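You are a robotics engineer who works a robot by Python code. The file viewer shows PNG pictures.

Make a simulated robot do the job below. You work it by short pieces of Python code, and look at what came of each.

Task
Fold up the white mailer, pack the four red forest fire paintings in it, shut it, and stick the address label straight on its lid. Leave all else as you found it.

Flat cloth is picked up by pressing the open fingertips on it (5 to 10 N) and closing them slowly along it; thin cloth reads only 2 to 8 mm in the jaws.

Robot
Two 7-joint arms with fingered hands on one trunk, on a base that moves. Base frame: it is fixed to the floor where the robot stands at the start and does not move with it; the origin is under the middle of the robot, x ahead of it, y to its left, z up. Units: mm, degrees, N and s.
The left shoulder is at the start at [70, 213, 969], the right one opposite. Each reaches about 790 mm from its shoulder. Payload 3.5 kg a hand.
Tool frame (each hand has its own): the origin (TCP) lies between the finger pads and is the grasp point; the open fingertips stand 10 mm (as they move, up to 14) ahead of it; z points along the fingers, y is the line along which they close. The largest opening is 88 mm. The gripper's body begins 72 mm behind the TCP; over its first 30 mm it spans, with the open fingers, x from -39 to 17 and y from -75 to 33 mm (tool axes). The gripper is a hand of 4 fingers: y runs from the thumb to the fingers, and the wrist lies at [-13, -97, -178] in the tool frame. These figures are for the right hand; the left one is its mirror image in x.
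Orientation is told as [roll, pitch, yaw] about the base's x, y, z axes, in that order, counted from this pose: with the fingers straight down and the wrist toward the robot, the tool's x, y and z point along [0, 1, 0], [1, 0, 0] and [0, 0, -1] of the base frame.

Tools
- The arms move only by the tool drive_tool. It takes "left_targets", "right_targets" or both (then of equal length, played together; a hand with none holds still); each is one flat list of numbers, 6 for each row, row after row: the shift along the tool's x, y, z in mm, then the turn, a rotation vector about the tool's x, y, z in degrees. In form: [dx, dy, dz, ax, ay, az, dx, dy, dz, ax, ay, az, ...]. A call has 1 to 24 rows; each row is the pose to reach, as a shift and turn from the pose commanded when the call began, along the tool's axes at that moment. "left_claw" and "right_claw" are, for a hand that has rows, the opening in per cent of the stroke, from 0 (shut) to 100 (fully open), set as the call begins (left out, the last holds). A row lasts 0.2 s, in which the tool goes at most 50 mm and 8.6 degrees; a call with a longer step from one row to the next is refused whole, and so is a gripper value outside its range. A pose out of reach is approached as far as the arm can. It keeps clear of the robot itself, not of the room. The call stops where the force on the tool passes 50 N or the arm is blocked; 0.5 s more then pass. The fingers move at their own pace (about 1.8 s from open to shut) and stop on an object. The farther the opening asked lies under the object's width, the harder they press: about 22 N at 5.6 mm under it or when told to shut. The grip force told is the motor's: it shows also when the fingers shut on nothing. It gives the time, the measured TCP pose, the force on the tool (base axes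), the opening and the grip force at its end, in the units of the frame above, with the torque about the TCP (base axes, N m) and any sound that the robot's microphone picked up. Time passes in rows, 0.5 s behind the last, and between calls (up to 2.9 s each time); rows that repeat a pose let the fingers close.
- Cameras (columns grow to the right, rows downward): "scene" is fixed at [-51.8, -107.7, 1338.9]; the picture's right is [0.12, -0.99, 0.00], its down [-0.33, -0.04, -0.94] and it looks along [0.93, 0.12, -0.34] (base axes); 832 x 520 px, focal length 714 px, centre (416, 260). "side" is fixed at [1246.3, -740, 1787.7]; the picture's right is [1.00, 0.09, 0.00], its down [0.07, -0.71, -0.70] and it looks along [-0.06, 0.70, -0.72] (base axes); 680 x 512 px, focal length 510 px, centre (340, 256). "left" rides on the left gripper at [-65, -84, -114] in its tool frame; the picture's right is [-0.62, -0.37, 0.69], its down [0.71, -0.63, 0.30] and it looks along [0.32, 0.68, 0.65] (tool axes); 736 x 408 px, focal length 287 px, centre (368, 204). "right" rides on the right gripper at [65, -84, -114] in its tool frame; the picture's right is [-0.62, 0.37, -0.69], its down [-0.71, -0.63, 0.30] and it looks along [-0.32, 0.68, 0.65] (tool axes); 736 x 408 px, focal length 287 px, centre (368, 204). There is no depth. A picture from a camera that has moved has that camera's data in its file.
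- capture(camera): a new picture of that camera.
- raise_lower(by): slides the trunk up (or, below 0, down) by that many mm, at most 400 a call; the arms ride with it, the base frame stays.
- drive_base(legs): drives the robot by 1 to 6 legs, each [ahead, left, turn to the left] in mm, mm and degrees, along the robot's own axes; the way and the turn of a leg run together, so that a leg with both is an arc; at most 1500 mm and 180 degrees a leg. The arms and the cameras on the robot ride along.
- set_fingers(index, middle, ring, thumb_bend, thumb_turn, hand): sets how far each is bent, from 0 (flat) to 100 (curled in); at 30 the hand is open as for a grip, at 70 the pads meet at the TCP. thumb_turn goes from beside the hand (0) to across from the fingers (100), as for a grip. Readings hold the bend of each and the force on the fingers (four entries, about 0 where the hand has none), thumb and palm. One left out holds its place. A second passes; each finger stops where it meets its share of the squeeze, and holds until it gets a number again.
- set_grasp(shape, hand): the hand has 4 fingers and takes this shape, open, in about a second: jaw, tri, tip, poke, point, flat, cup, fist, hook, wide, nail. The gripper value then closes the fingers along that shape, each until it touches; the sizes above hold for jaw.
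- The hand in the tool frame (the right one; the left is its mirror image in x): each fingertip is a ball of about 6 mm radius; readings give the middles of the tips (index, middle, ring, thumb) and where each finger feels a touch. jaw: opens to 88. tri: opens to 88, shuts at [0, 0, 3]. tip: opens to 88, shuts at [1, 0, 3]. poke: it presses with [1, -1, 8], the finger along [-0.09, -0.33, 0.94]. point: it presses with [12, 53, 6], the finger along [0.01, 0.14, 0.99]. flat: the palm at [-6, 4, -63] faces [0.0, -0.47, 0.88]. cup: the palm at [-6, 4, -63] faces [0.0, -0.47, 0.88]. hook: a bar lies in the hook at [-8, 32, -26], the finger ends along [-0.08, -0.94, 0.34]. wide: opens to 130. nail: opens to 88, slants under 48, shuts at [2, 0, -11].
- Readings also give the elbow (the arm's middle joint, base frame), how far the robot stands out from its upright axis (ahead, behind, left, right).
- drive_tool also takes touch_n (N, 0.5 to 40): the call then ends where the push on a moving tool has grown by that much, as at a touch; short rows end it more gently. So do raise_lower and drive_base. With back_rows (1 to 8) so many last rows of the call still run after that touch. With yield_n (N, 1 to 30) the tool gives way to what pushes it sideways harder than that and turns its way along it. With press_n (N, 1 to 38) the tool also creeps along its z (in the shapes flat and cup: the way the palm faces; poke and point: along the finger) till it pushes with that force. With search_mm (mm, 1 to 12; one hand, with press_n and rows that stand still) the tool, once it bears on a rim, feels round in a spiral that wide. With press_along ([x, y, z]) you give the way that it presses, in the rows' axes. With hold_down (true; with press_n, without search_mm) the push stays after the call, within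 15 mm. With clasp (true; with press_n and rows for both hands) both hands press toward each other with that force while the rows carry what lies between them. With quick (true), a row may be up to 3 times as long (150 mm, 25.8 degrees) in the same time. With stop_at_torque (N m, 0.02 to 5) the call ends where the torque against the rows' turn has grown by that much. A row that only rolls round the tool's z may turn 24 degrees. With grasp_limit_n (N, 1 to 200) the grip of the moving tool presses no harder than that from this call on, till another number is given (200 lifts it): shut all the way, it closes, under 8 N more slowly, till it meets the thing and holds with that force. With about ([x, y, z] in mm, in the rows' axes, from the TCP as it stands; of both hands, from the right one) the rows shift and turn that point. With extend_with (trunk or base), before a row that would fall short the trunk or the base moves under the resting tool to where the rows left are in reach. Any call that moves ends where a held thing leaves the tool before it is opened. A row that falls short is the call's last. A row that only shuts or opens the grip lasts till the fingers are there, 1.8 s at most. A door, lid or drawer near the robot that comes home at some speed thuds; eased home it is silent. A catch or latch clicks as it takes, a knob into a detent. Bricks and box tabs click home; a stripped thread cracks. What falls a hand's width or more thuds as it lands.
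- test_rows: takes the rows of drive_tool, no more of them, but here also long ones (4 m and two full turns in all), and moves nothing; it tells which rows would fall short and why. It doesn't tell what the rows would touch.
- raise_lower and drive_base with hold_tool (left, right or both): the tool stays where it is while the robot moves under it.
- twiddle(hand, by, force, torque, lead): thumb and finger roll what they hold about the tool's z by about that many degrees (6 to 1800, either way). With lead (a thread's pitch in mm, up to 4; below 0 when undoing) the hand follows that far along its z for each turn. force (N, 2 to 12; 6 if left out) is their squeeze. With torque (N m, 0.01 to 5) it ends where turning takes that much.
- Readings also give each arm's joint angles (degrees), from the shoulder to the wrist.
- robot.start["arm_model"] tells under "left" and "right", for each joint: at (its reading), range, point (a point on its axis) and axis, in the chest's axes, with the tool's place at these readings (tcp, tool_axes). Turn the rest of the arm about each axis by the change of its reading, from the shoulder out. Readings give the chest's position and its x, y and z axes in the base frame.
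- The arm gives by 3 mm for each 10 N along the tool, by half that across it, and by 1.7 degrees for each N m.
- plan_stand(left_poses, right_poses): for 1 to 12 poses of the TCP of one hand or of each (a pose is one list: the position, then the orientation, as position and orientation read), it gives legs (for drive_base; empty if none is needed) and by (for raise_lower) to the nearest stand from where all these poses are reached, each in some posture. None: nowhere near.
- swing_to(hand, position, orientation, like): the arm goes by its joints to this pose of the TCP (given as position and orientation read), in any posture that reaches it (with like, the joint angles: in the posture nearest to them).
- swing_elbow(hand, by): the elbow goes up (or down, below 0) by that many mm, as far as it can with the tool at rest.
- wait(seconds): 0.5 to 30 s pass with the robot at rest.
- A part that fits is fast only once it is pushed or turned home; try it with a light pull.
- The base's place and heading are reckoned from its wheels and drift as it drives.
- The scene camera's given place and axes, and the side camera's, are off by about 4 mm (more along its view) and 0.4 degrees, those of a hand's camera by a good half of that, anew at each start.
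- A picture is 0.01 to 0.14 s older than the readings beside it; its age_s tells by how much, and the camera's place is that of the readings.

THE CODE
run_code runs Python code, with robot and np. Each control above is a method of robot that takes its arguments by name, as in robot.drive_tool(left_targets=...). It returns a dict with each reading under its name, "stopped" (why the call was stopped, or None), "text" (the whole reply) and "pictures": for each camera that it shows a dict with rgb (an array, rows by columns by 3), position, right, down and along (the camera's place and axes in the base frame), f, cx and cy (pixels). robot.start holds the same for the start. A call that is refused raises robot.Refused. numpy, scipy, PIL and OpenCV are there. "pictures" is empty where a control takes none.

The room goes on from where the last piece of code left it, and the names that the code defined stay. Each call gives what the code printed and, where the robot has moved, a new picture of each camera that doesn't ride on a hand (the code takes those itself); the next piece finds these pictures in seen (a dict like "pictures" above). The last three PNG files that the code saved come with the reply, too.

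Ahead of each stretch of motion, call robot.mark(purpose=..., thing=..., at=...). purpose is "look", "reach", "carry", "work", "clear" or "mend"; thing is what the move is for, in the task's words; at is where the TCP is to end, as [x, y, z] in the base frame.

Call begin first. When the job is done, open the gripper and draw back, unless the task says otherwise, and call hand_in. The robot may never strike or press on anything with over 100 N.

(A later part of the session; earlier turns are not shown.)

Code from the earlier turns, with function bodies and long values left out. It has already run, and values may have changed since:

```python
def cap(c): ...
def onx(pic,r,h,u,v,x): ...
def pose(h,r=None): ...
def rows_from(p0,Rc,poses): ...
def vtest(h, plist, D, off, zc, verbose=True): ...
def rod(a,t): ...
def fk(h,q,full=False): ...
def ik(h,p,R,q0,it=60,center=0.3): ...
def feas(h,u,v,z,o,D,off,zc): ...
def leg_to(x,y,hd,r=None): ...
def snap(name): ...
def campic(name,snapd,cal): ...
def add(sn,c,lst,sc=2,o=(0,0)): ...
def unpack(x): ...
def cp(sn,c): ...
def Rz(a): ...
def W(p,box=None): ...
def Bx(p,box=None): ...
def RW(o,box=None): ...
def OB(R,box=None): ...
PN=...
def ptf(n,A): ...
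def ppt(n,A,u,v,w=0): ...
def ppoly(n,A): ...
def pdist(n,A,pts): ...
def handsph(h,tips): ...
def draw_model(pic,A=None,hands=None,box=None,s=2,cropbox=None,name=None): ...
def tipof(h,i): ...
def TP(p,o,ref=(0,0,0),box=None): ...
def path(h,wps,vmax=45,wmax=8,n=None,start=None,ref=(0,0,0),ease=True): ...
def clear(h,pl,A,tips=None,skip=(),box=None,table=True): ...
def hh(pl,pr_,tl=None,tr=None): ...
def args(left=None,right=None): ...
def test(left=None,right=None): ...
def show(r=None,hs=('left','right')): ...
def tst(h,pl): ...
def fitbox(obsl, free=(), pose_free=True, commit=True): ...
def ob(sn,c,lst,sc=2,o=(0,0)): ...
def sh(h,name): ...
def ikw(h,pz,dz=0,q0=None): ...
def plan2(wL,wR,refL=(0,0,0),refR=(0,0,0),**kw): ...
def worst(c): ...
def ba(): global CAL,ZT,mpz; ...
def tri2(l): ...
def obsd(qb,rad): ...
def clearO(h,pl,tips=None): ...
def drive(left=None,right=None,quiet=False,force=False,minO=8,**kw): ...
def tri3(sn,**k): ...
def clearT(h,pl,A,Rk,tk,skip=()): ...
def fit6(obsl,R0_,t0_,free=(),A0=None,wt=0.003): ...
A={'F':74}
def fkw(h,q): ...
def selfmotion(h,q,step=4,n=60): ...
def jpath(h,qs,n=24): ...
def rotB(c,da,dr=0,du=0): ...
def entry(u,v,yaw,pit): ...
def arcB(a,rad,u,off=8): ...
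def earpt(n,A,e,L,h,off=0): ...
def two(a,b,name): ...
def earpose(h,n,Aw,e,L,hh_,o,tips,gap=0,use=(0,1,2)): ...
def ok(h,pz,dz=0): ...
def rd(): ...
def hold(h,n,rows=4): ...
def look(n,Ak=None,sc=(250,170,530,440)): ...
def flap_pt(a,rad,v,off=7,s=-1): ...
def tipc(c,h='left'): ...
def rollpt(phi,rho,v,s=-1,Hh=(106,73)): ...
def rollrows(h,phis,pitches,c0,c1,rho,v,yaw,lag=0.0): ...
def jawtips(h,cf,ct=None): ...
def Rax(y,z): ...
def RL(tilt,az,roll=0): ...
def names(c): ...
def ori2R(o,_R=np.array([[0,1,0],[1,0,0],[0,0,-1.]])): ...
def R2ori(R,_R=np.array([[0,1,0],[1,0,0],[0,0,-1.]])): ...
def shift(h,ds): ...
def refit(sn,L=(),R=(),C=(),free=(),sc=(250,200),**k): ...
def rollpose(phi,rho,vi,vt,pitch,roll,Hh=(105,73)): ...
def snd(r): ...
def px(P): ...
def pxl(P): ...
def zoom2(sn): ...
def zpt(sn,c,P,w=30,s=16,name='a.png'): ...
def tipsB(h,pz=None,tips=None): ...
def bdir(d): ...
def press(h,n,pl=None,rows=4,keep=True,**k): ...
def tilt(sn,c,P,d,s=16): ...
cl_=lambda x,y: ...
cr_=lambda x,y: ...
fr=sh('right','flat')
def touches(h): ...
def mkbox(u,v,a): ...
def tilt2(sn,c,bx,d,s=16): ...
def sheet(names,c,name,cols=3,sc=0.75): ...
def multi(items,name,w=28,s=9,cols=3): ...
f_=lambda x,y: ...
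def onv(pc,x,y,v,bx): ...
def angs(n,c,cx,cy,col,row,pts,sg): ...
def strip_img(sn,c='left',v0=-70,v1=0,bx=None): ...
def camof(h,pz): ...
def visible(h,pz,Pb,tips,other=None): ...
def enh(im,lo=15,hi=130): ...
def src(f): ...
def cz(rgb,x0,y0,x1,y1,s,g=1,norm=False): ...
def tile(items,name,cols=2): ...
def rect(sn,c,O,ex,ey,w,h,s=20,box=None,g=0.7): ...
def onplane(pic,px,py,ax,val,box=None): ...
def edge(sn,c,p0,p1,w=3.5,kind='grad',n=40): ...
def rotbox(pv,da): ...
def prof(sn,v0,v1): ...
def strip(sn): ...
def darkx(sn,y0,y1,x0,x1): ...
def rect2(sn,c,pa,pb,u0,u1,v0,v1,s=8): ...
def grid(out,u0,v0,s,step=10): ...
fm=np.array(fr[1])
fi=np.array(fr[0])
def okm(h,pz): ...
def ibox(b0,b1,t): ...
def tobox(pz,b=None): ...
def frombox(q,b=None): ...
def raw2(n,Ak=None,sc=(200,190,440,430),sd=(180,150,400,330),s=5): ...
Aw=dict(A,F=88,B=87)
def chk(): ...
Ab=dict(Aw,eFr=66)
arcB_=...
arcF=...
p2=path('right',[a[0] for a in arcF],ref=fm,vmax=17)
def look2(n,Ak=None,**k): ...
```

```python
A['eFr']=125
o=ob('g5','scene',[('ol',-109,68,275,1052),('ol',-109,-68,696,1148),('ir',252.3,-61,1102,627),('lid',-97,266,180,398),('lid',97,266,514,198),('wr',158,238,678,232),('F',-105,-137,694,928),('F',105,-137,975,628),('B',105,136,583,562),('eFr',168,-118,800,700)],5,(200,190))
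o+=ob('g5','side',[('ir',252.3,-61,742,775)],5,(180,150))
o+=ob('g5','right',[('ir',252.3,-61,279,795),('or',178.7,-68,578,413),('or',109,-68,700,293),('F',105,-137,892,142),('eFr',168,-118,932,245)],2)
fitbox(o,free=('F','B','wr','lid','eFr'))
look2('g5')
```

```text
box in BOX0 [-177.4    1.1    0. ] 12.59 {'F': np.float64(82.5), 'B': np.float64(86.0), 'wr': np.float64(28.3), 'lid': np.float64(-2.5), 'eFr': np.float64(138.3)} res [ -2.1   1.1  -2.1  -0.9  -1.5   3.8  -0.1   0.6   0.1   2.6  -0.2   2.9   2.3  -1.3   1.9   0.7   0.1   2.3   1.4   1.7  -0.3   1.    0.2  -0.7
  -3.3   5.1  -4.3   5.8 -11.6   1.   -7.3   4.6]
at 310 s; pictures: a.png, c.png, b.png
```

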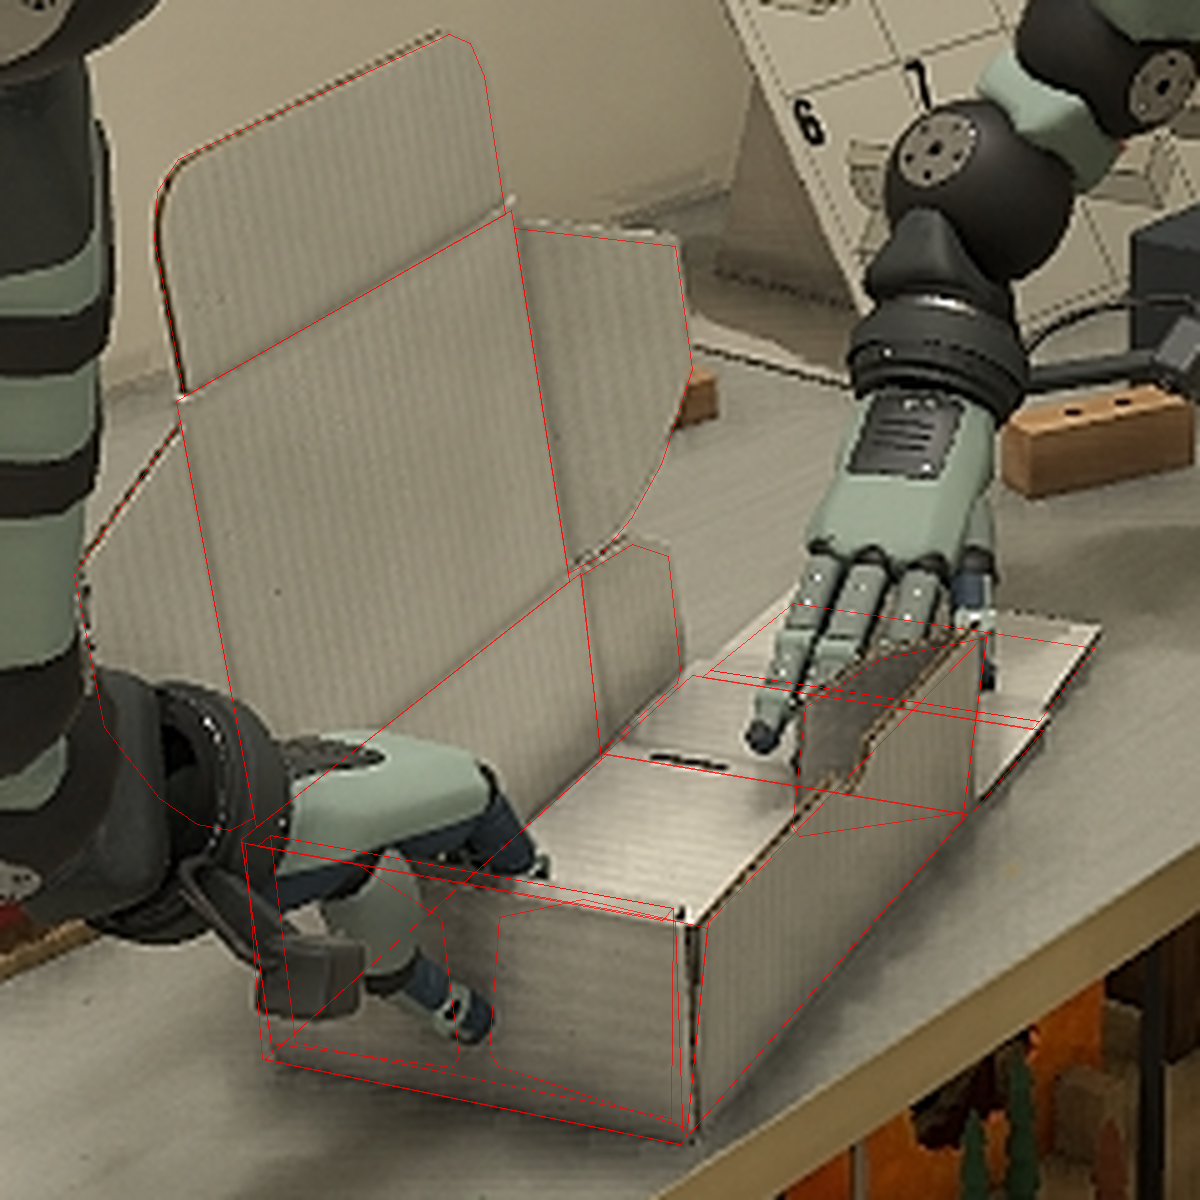

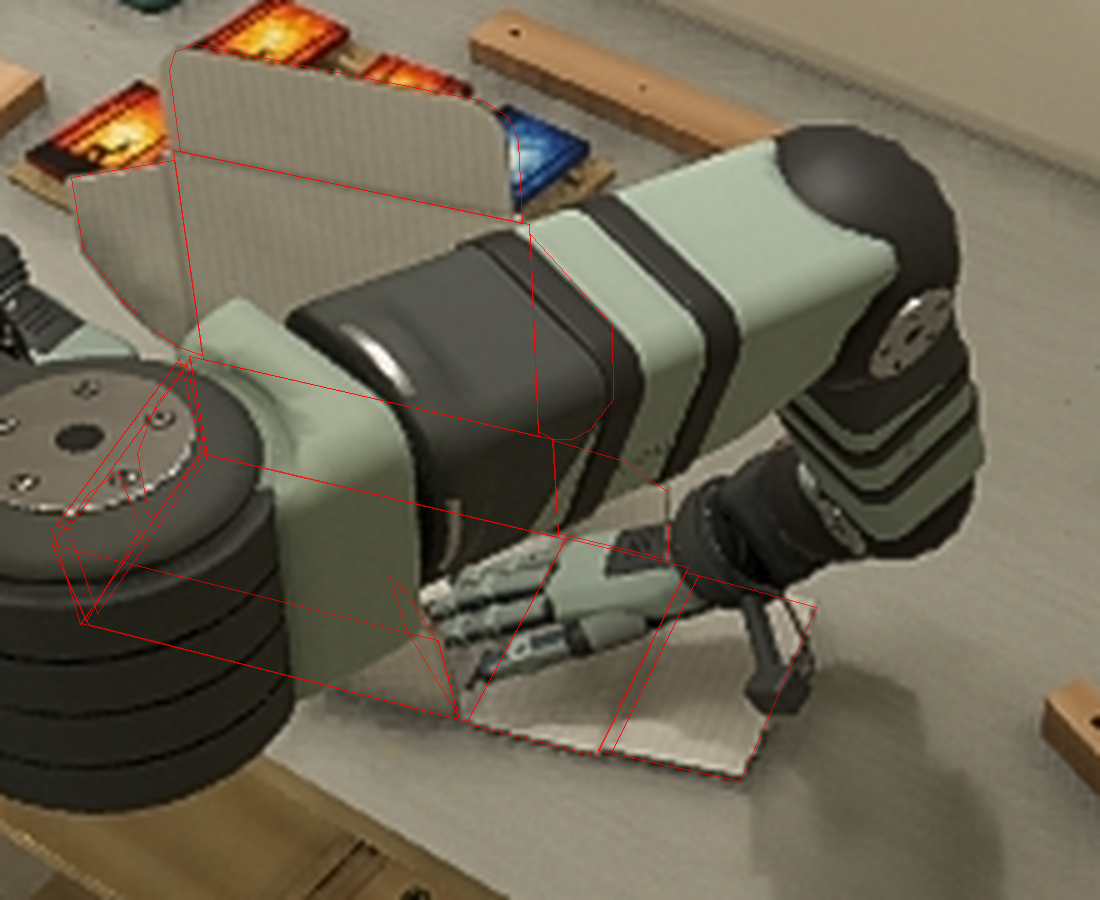

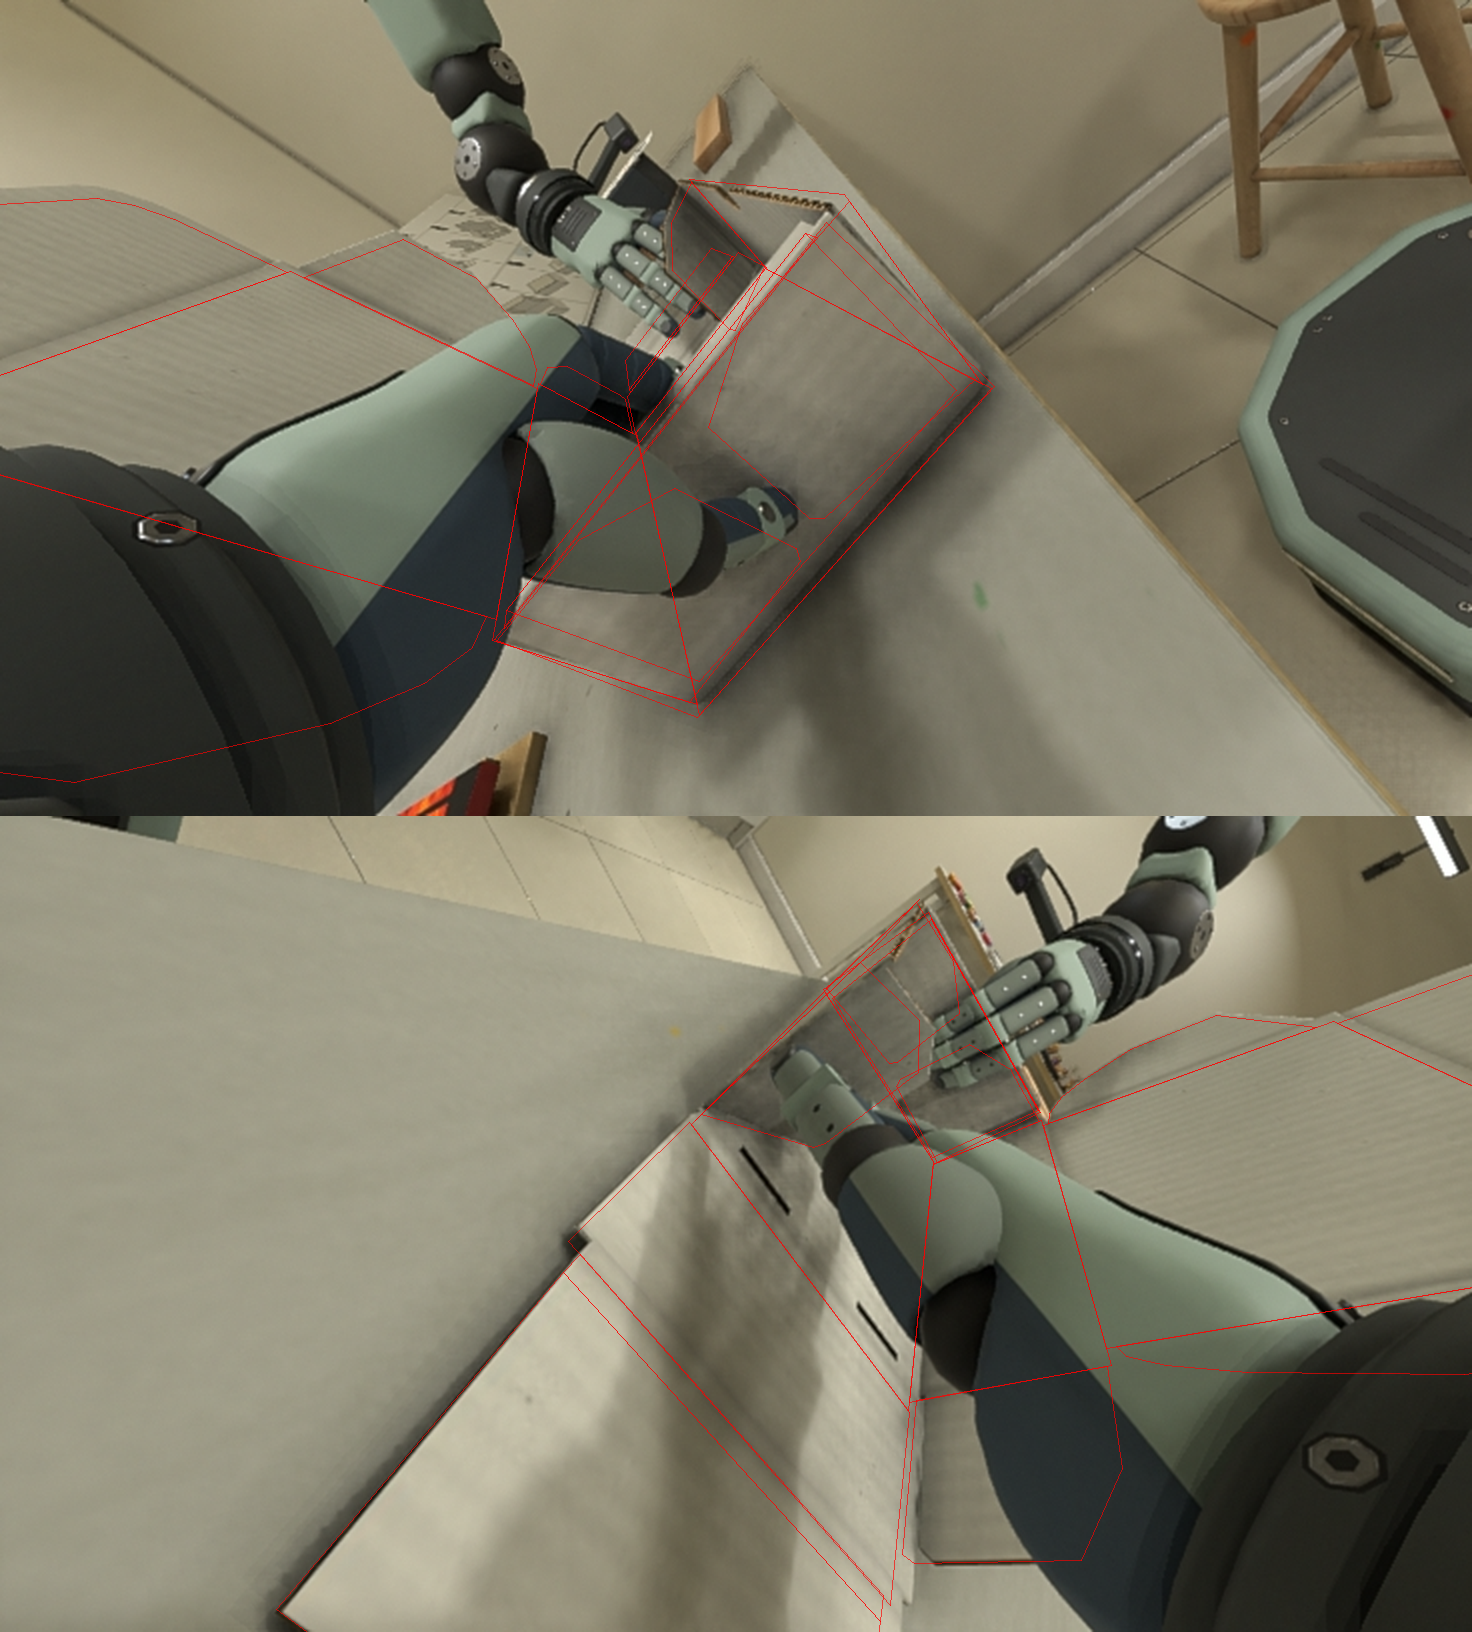

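```python
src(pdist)
def ptf(n,A):
    par,hp,ax,_=PN[n]
    if par is None:
        Ri=rod(np.array([0,-1.,0]),np.radians(A.get('tilt',0)));p=np.array([-110.,0,-1]);return Ri,p-Ri@p
    R,t=ptf(par,A);p=np.array([*hp,0.]);Ri=rod(np.array([*ax,0.]),np.radians(A.get(n,0)))
    return R@Ri,t+R@(p-Ri@p)
A['tilt']=1
fitbox(o,free=('F','B','wr','lid','eFr','tilt'))
look2('g5');print(tipsB('right'),tipsB('left'))
```

```text
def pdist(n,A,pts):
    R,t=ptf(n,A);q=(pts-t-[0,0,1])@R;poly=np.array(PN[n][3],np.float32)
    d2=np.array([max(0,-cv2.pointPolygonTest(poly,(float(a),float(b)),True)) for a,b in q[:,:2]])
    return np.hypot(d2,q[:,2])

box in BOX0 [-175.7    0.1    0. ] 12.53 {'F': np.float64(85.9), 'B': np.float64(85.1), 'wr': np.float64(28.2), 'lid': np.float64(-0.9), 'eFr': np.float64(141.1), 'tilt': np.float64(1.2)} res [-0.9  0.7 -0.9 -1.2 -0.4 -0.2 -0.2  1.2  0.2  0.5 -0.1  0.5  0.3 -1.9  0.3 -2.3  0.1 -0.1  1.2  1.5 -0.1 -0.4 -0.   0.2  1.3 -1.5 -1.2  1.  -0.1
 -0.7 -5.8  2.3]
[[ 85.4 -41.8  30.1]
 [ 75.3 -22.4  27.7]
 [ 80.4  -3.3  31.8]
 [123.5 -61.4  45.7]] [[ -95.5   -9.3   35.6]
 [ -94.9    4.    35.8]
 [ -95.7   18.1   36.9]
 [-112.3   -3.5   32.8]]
at 310 s; pictures: a.png, c.png, b.png
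```

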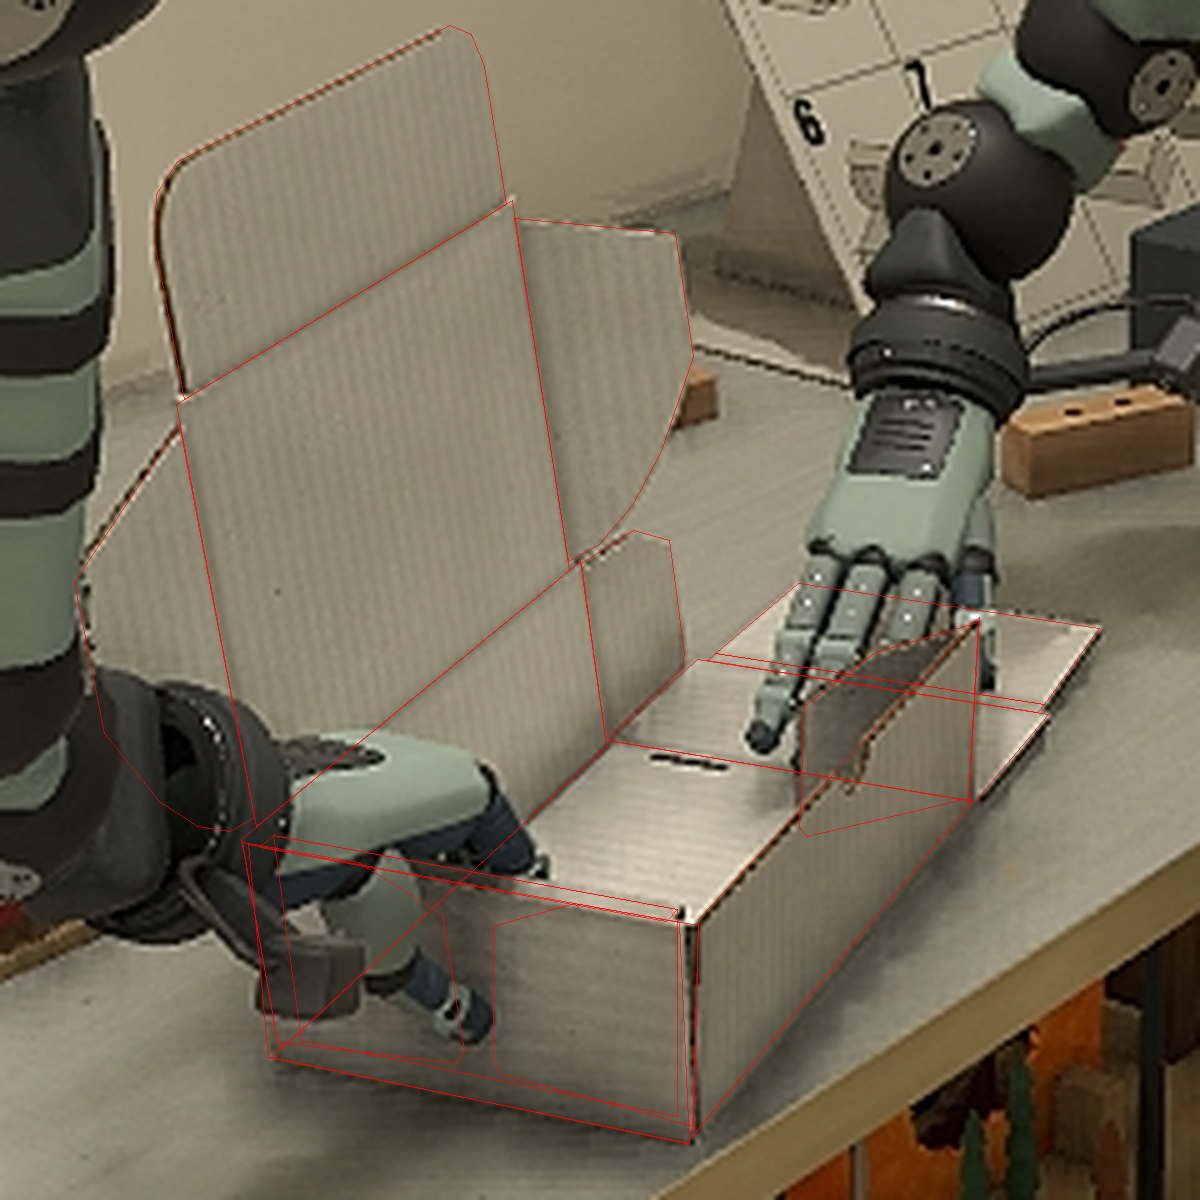

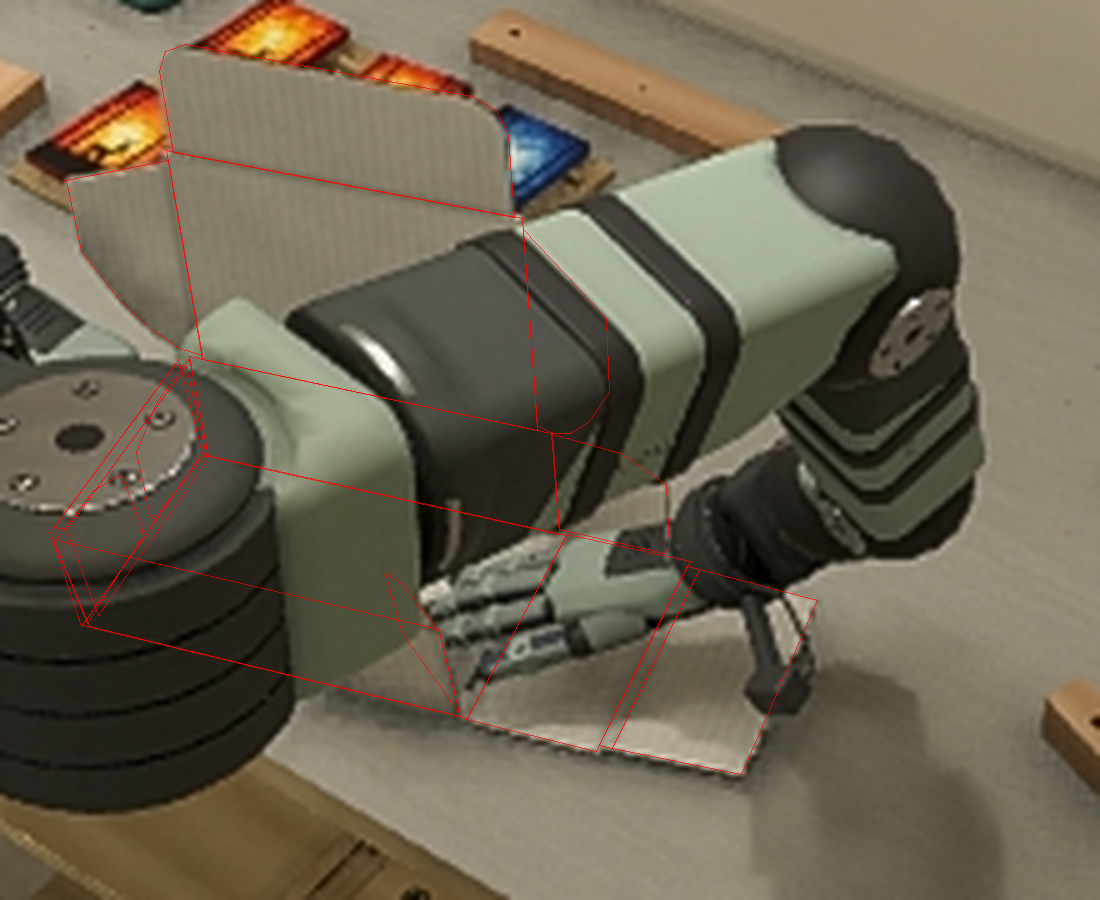

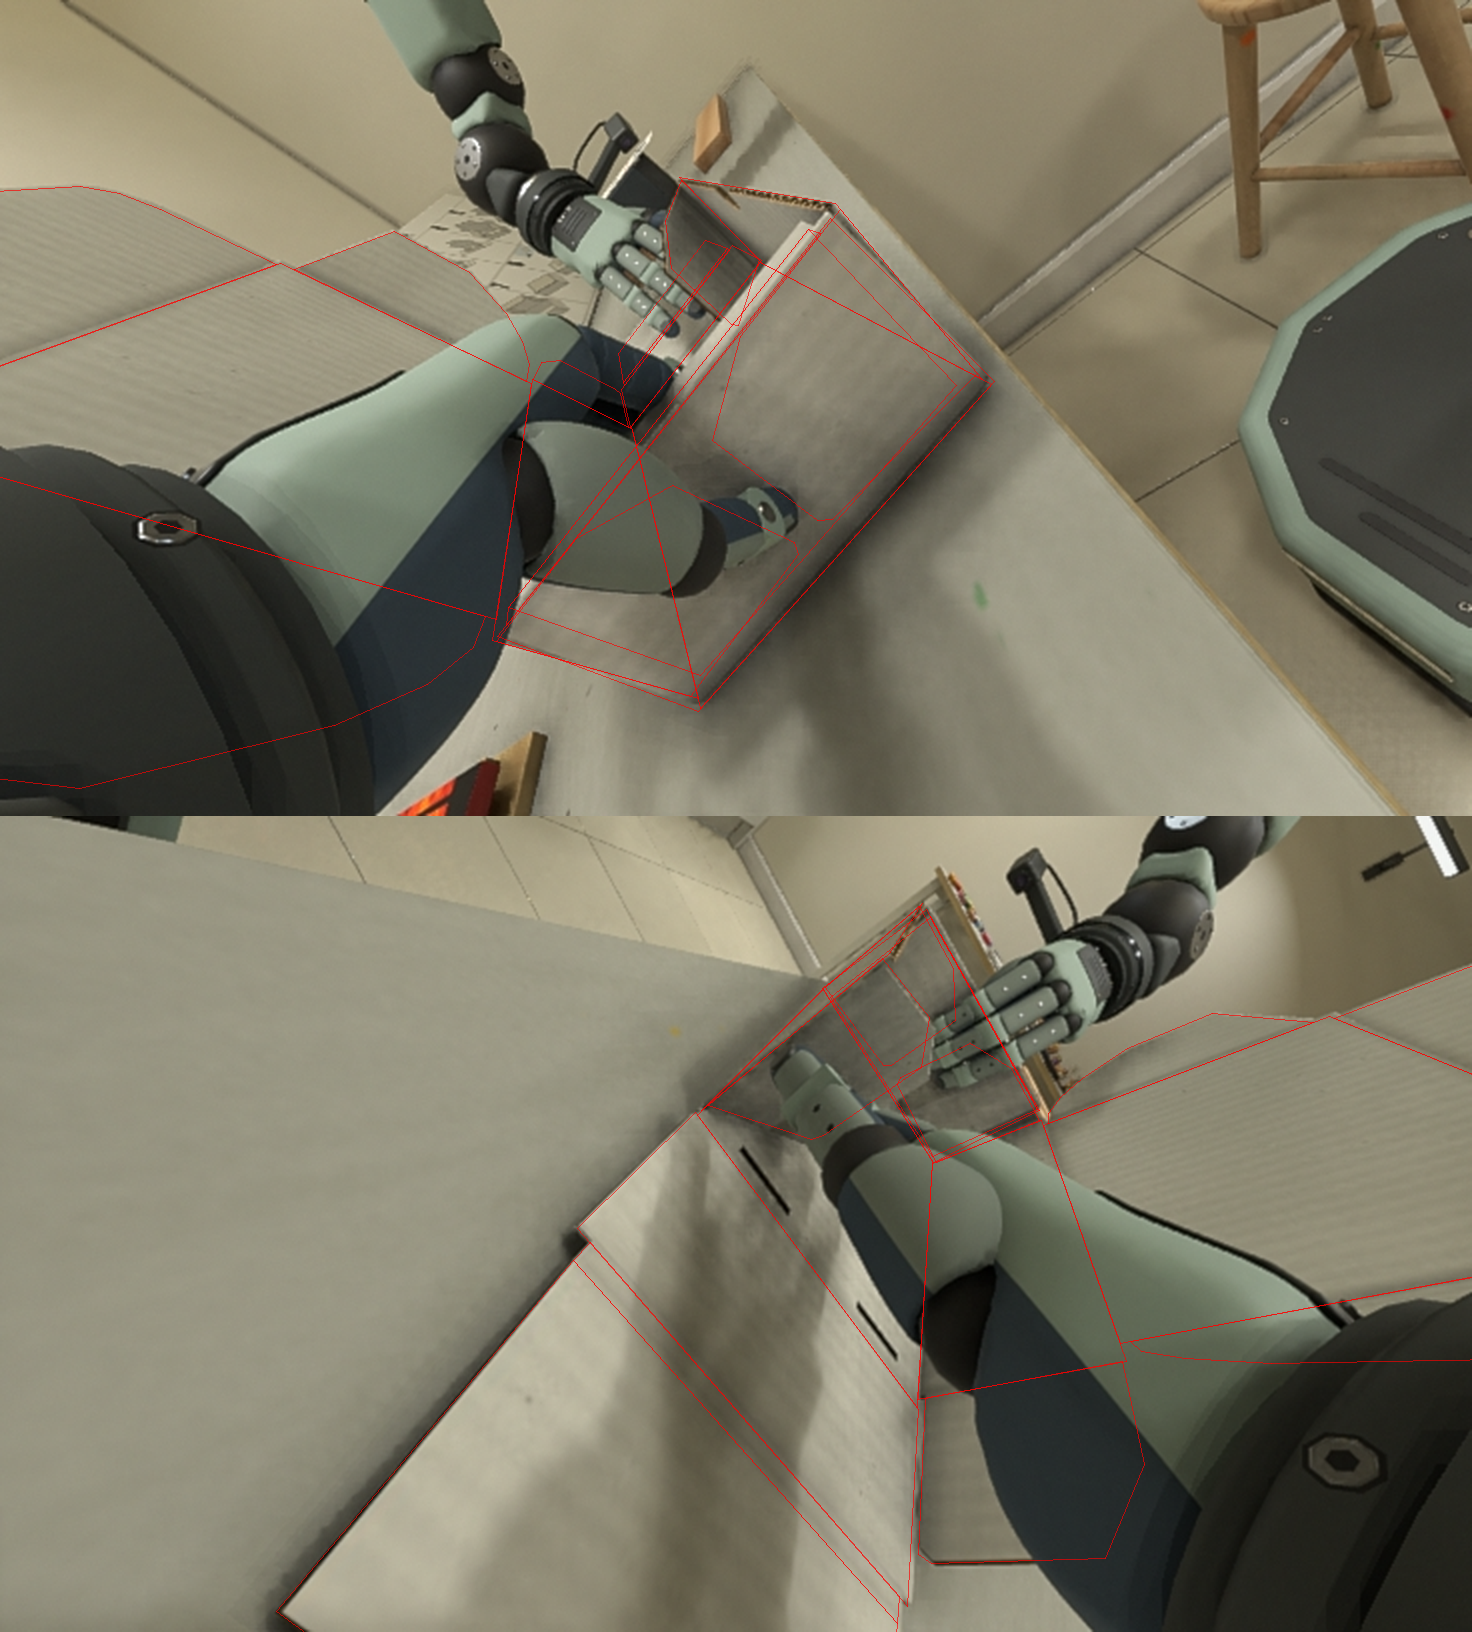

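```python
Ab=dict(A,eFr=80,B=85)
st=earpose('right','eBr',Ab,0,50,26,(0,-8,72),fr,gap=13)[0]
wp=[TP((118,-18,35),(0,-8,92),fi),TP((172,20,36),(0,-8,80),fi),TP((188,62,35),(0,-8,73),fi),TP((180,88,34),(0,-8,71),fi),st]
p1=path('right',wp,ref=fi,vmax=32);c=clear('right',p1,Ab,tips=fr);print(len(p1),c,tst('right',p1),okm('right',st),min(clearO('right',p1)))
assert min(x[0] for x in c[3:])>6
robot.mark(purpose='reach',thing='back right ear of the white mailer',at=p1[-1][0].tolist())
r=drive(right=p1);show(hs=('left',))
look2('g6',Ab)
```

```text
8 [(-6, 'mid', 'eFr'), (1, 'idxT', 'eFr'), (18, 'midT', 'or'), (9, 'ringT', 'eBr'), (9, 'midT', 'eBr'), (11, 'idxT', 'eBr'), (16, 'idxT', 'eBr'), (8, 'idx', 'eBr')] every row is in reach ([71, 21, 30, 38, -30, -45, -90], 0, 36) (57, 'ring0', 'block')
t 312.2 stopped None {}
right tcp [232.2  74.6  -0.5] ori [ 0.  -7.8 71.7] F [ 0.5 -0.1 -0.2] w 0.0 ff [0.0, 0.0, 0.0, 0.0, 0.0, 0.1] 
   idx [154.8  88.5  30. ] th [182.   55.6  45.9] q [ 72  21  30  40 -28 -44 -91]
{'left_still pressing with': 12, 'left_touch': [[-5.6, 14.5, 2.2], [8.4, 13.0, 0.3], [21.7, 9.9, -2.0], [0.6, 3.5, 1.8]], "right joints allow a turn about the tool's z of": [160.0, -10.0], 'stops so far': 1}
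t 312.2 stopped None {}
left tcp [-112.    -2.5   33.2] ori [ -3.  -18.4 -99.2] F [-0.5  0.5 10.5] w 12.4 ff [14.5, 4.7, 1.6, 0.0, 20.8, 0.1] 
   idx [-95.4  -9.4  35.5] th [-112.2   -3.6   32.8] q [  83   41   32   84  -18  -36 -117]
{'left_still pressing with': 12, 'left_touch': [[-5.6, 14.5, 2.2], [8.4, 13.0, 0.3], [21.7, 9.9, -2.0], [0.6, 3.5, 1.8]], "right joints allow a turn about the tool's z of": [160.0, -10.0], 'stops so far': 1}
at 312 s; pictures: scene, side, a.png, c.png, b.png
```

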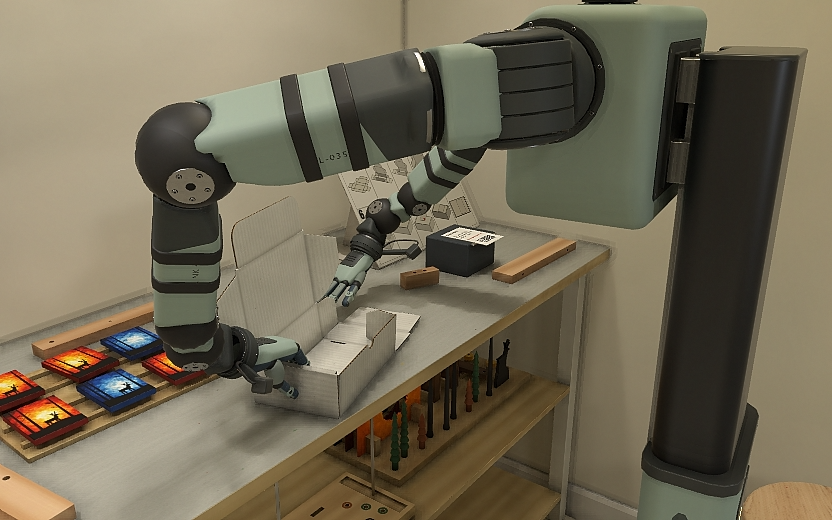

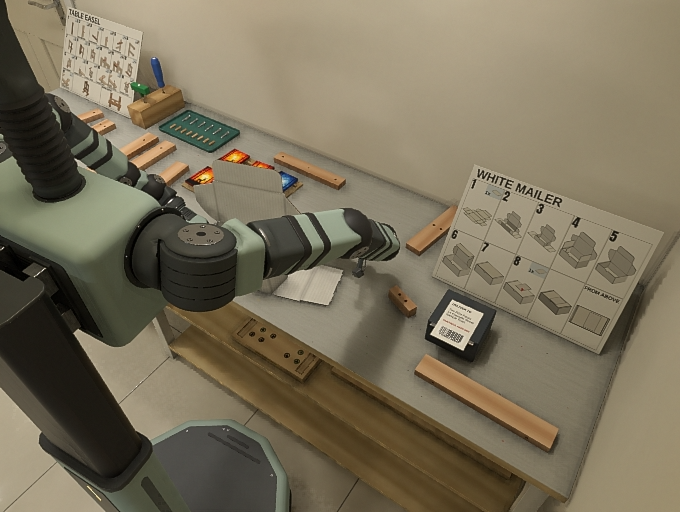

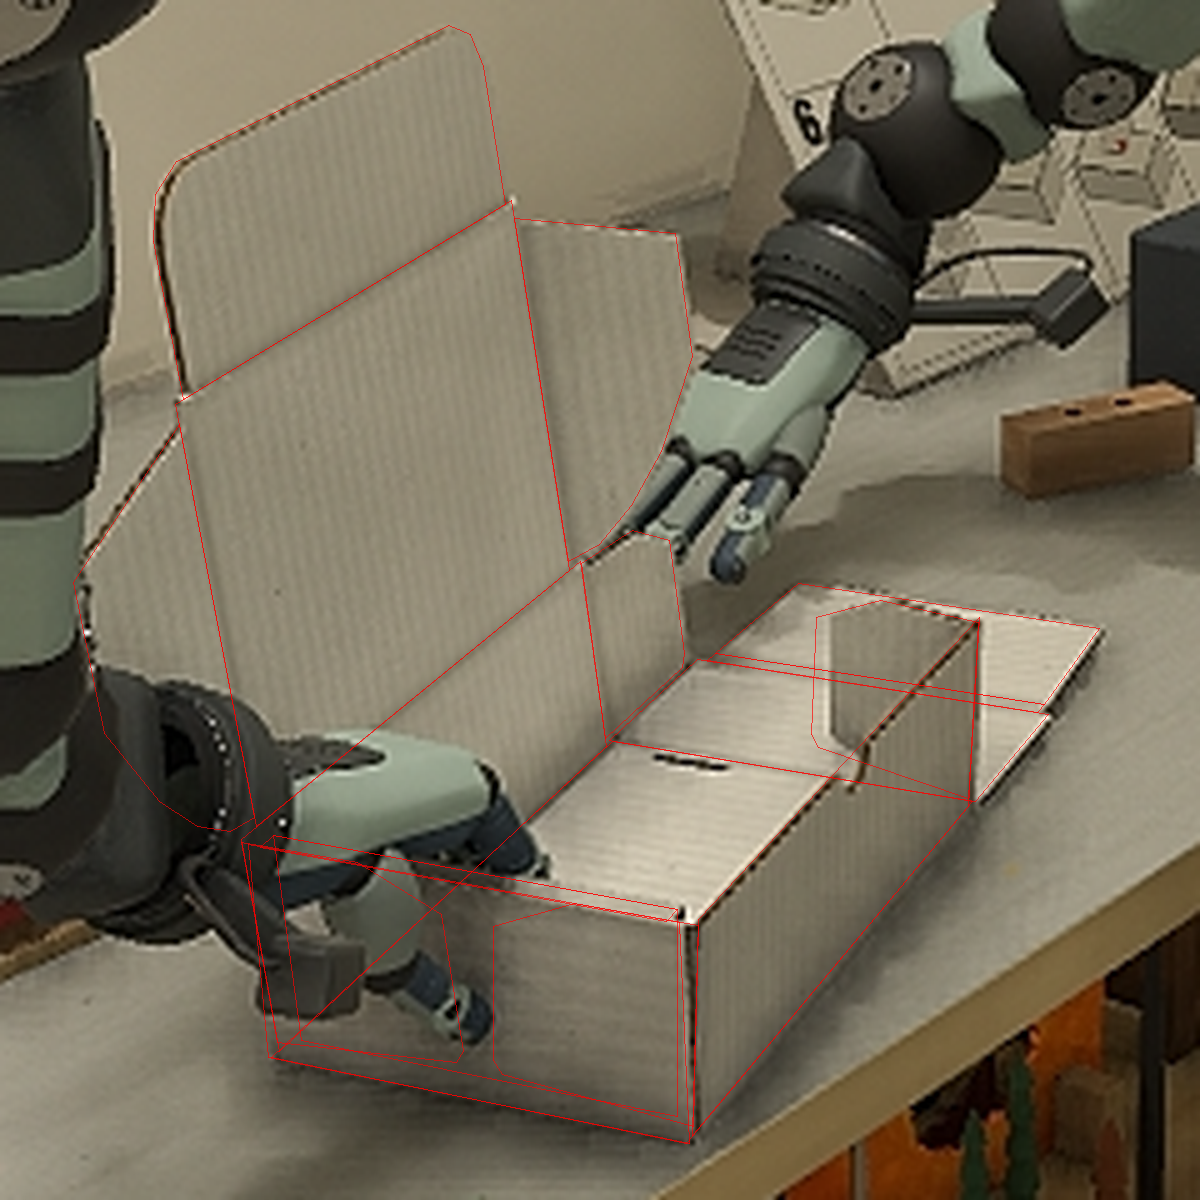

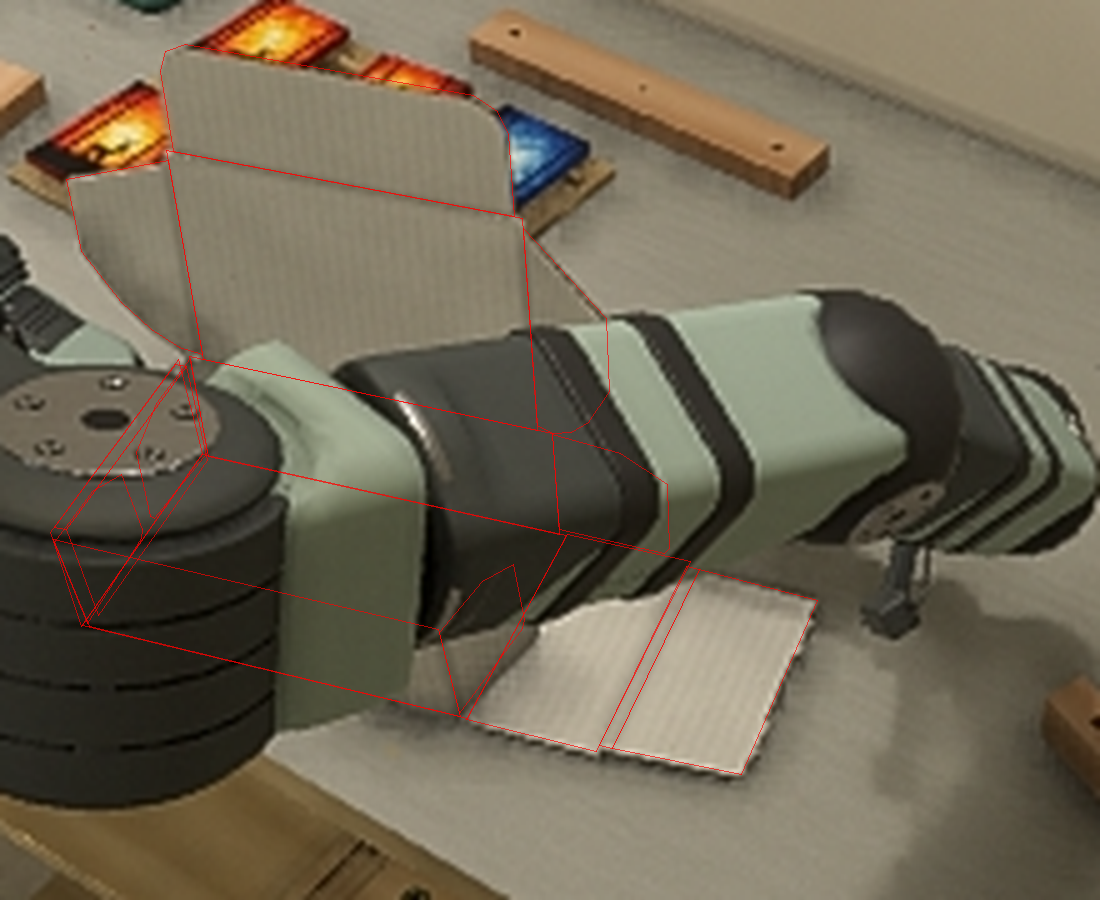

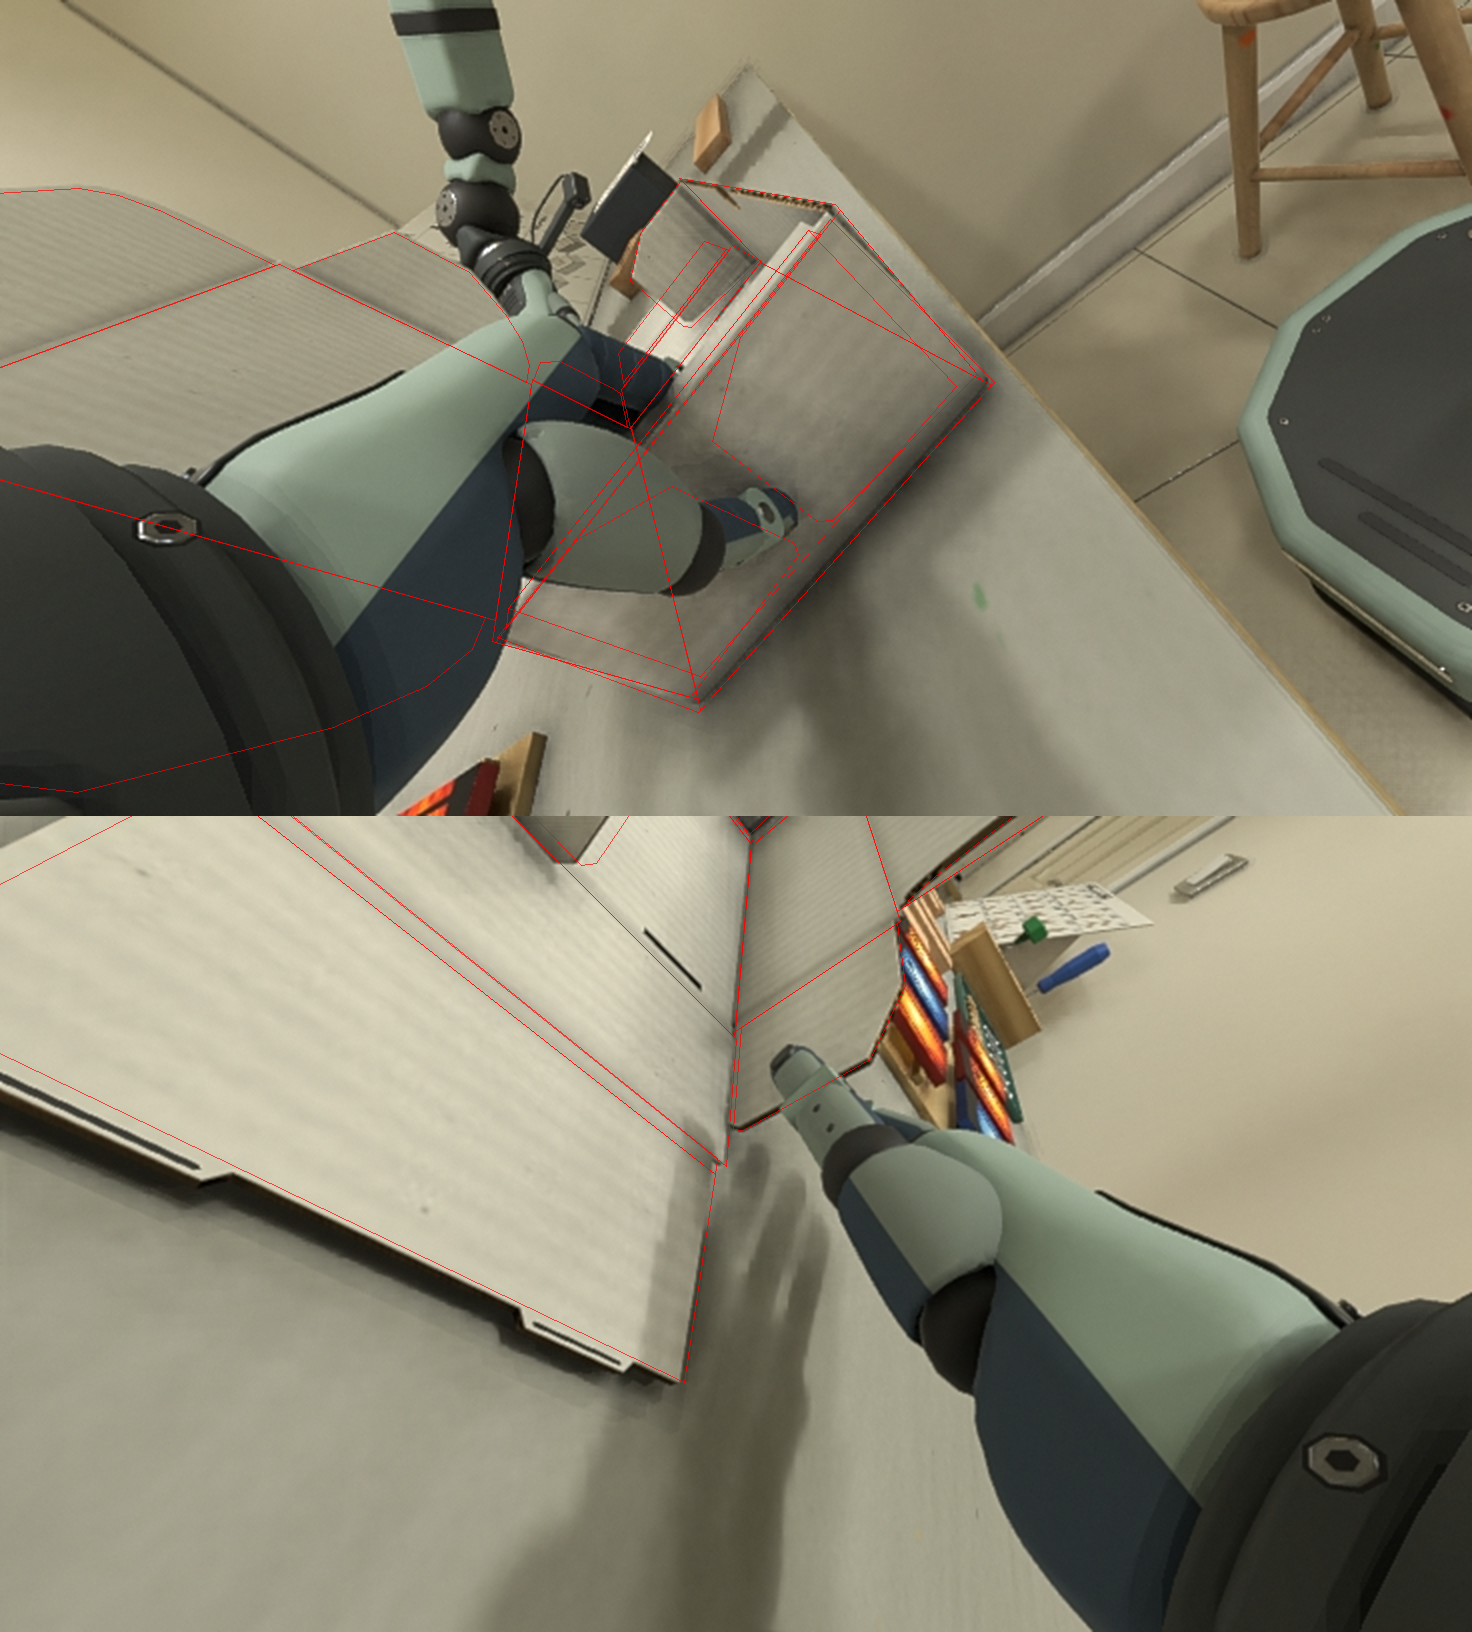

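```python
fitbox(ob('g6','right',[('eFr',165,-70,556,46),('eFr',168,-74,578,46)],2)+ob('g6','scene',[('eFr',168,-118,830,618)],5,(200,190)),free=('eFr',),pose_free=False)
Ab=dict(A,B=86)
arcB_=[earpose('right','eBr',Ab,e,L,26,(0,-8,yw),fr,gap=g) for e,L,yw,g in((0,50,73,4),(25,46,78,0),(50,43,82,0),(75,41,86,0),(100,40,88,0),(122,39,87,0),(142,38,85,0),(158,38,83,0))]
for pz,Ak in arcB_: print(tipsB('right',pz,fr).round().tolist(),clear('right',[pz],dict(Ak,eFr=105),tips=fr,skip=('idxT','midT','ringT')),okm('right',pz)[1:])
p2=path('right',[a[0] for a in arcB_],ref=fm,vmax=15);print(len(p2),tst('right',p2))
```

```text
box in BOX0 [-175.7    0.1    0. ] 12.53 {'eFr': np.float64(67.5)} res [ 3.4  4.7 -0.2  3.6  2.  -2.5]
[[154.0, 80.0, 32.0], [152.0, 100.0, 28.0], [164.0, 116.0, 31.0], [181.0, 45.0, 46.0]] [(0, 'idx', 'eBr')] (0, 39)
[[149.0, 56.0, 33.0], [145.0, 76.0, 29.0], [155.0, 93.0, 32.0], [179.0, 23.0, 47.0]] [(2, 'idx', 'eBr')] (0, 43)
[[139.0, 39.0, 35.0], [133.0, 58.0, 30.0], [142.0, 76.0, 34.0], [171.0, 9.0, 48.0]] [(6, 'idx', 'eBr')] (0, 44)
[[127.0, 19.0, 37.0], [120.0, 38.0, 33.0], [128.0, 56.0, 36.0], [161.0, -9.0, 51.0]] [(9, 'mid', 'eBr')] (0, 43)
[[112.0, 6.0, 38.0], [104.0, 24.0, 33.0], [111.0, 43.0, 37.0], [147.0, -21.0, 52.0]] [(10, 'mid', 'eBr')] (0, 41)
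[[93.0, 0.0, 36.0], [85.0, 19.0, 32.0], [93.0, 38.0, 35.0], [127.0, -27.0, 50.0]] [(8, 'ring', 'eBr')] (0, 40)
[[78.0, 3.0, 35.0], [71.0, 23.0, 30.0], [80.0, 41.0, 33.0], [112.0, -25.0, 48.0]] [(4, 'idx', 'eFr')] (0, 40)
[[69.0, 11.0, 34.0], [63.0, 30.0, 29.0], [72.0, 48.0, 32.0], [102.0, -19.0, 47.0]] [(4, 'thT', 'eFr')] (0, 39)
12 every row is in reach
at 312 s; pictures: scene, side
```

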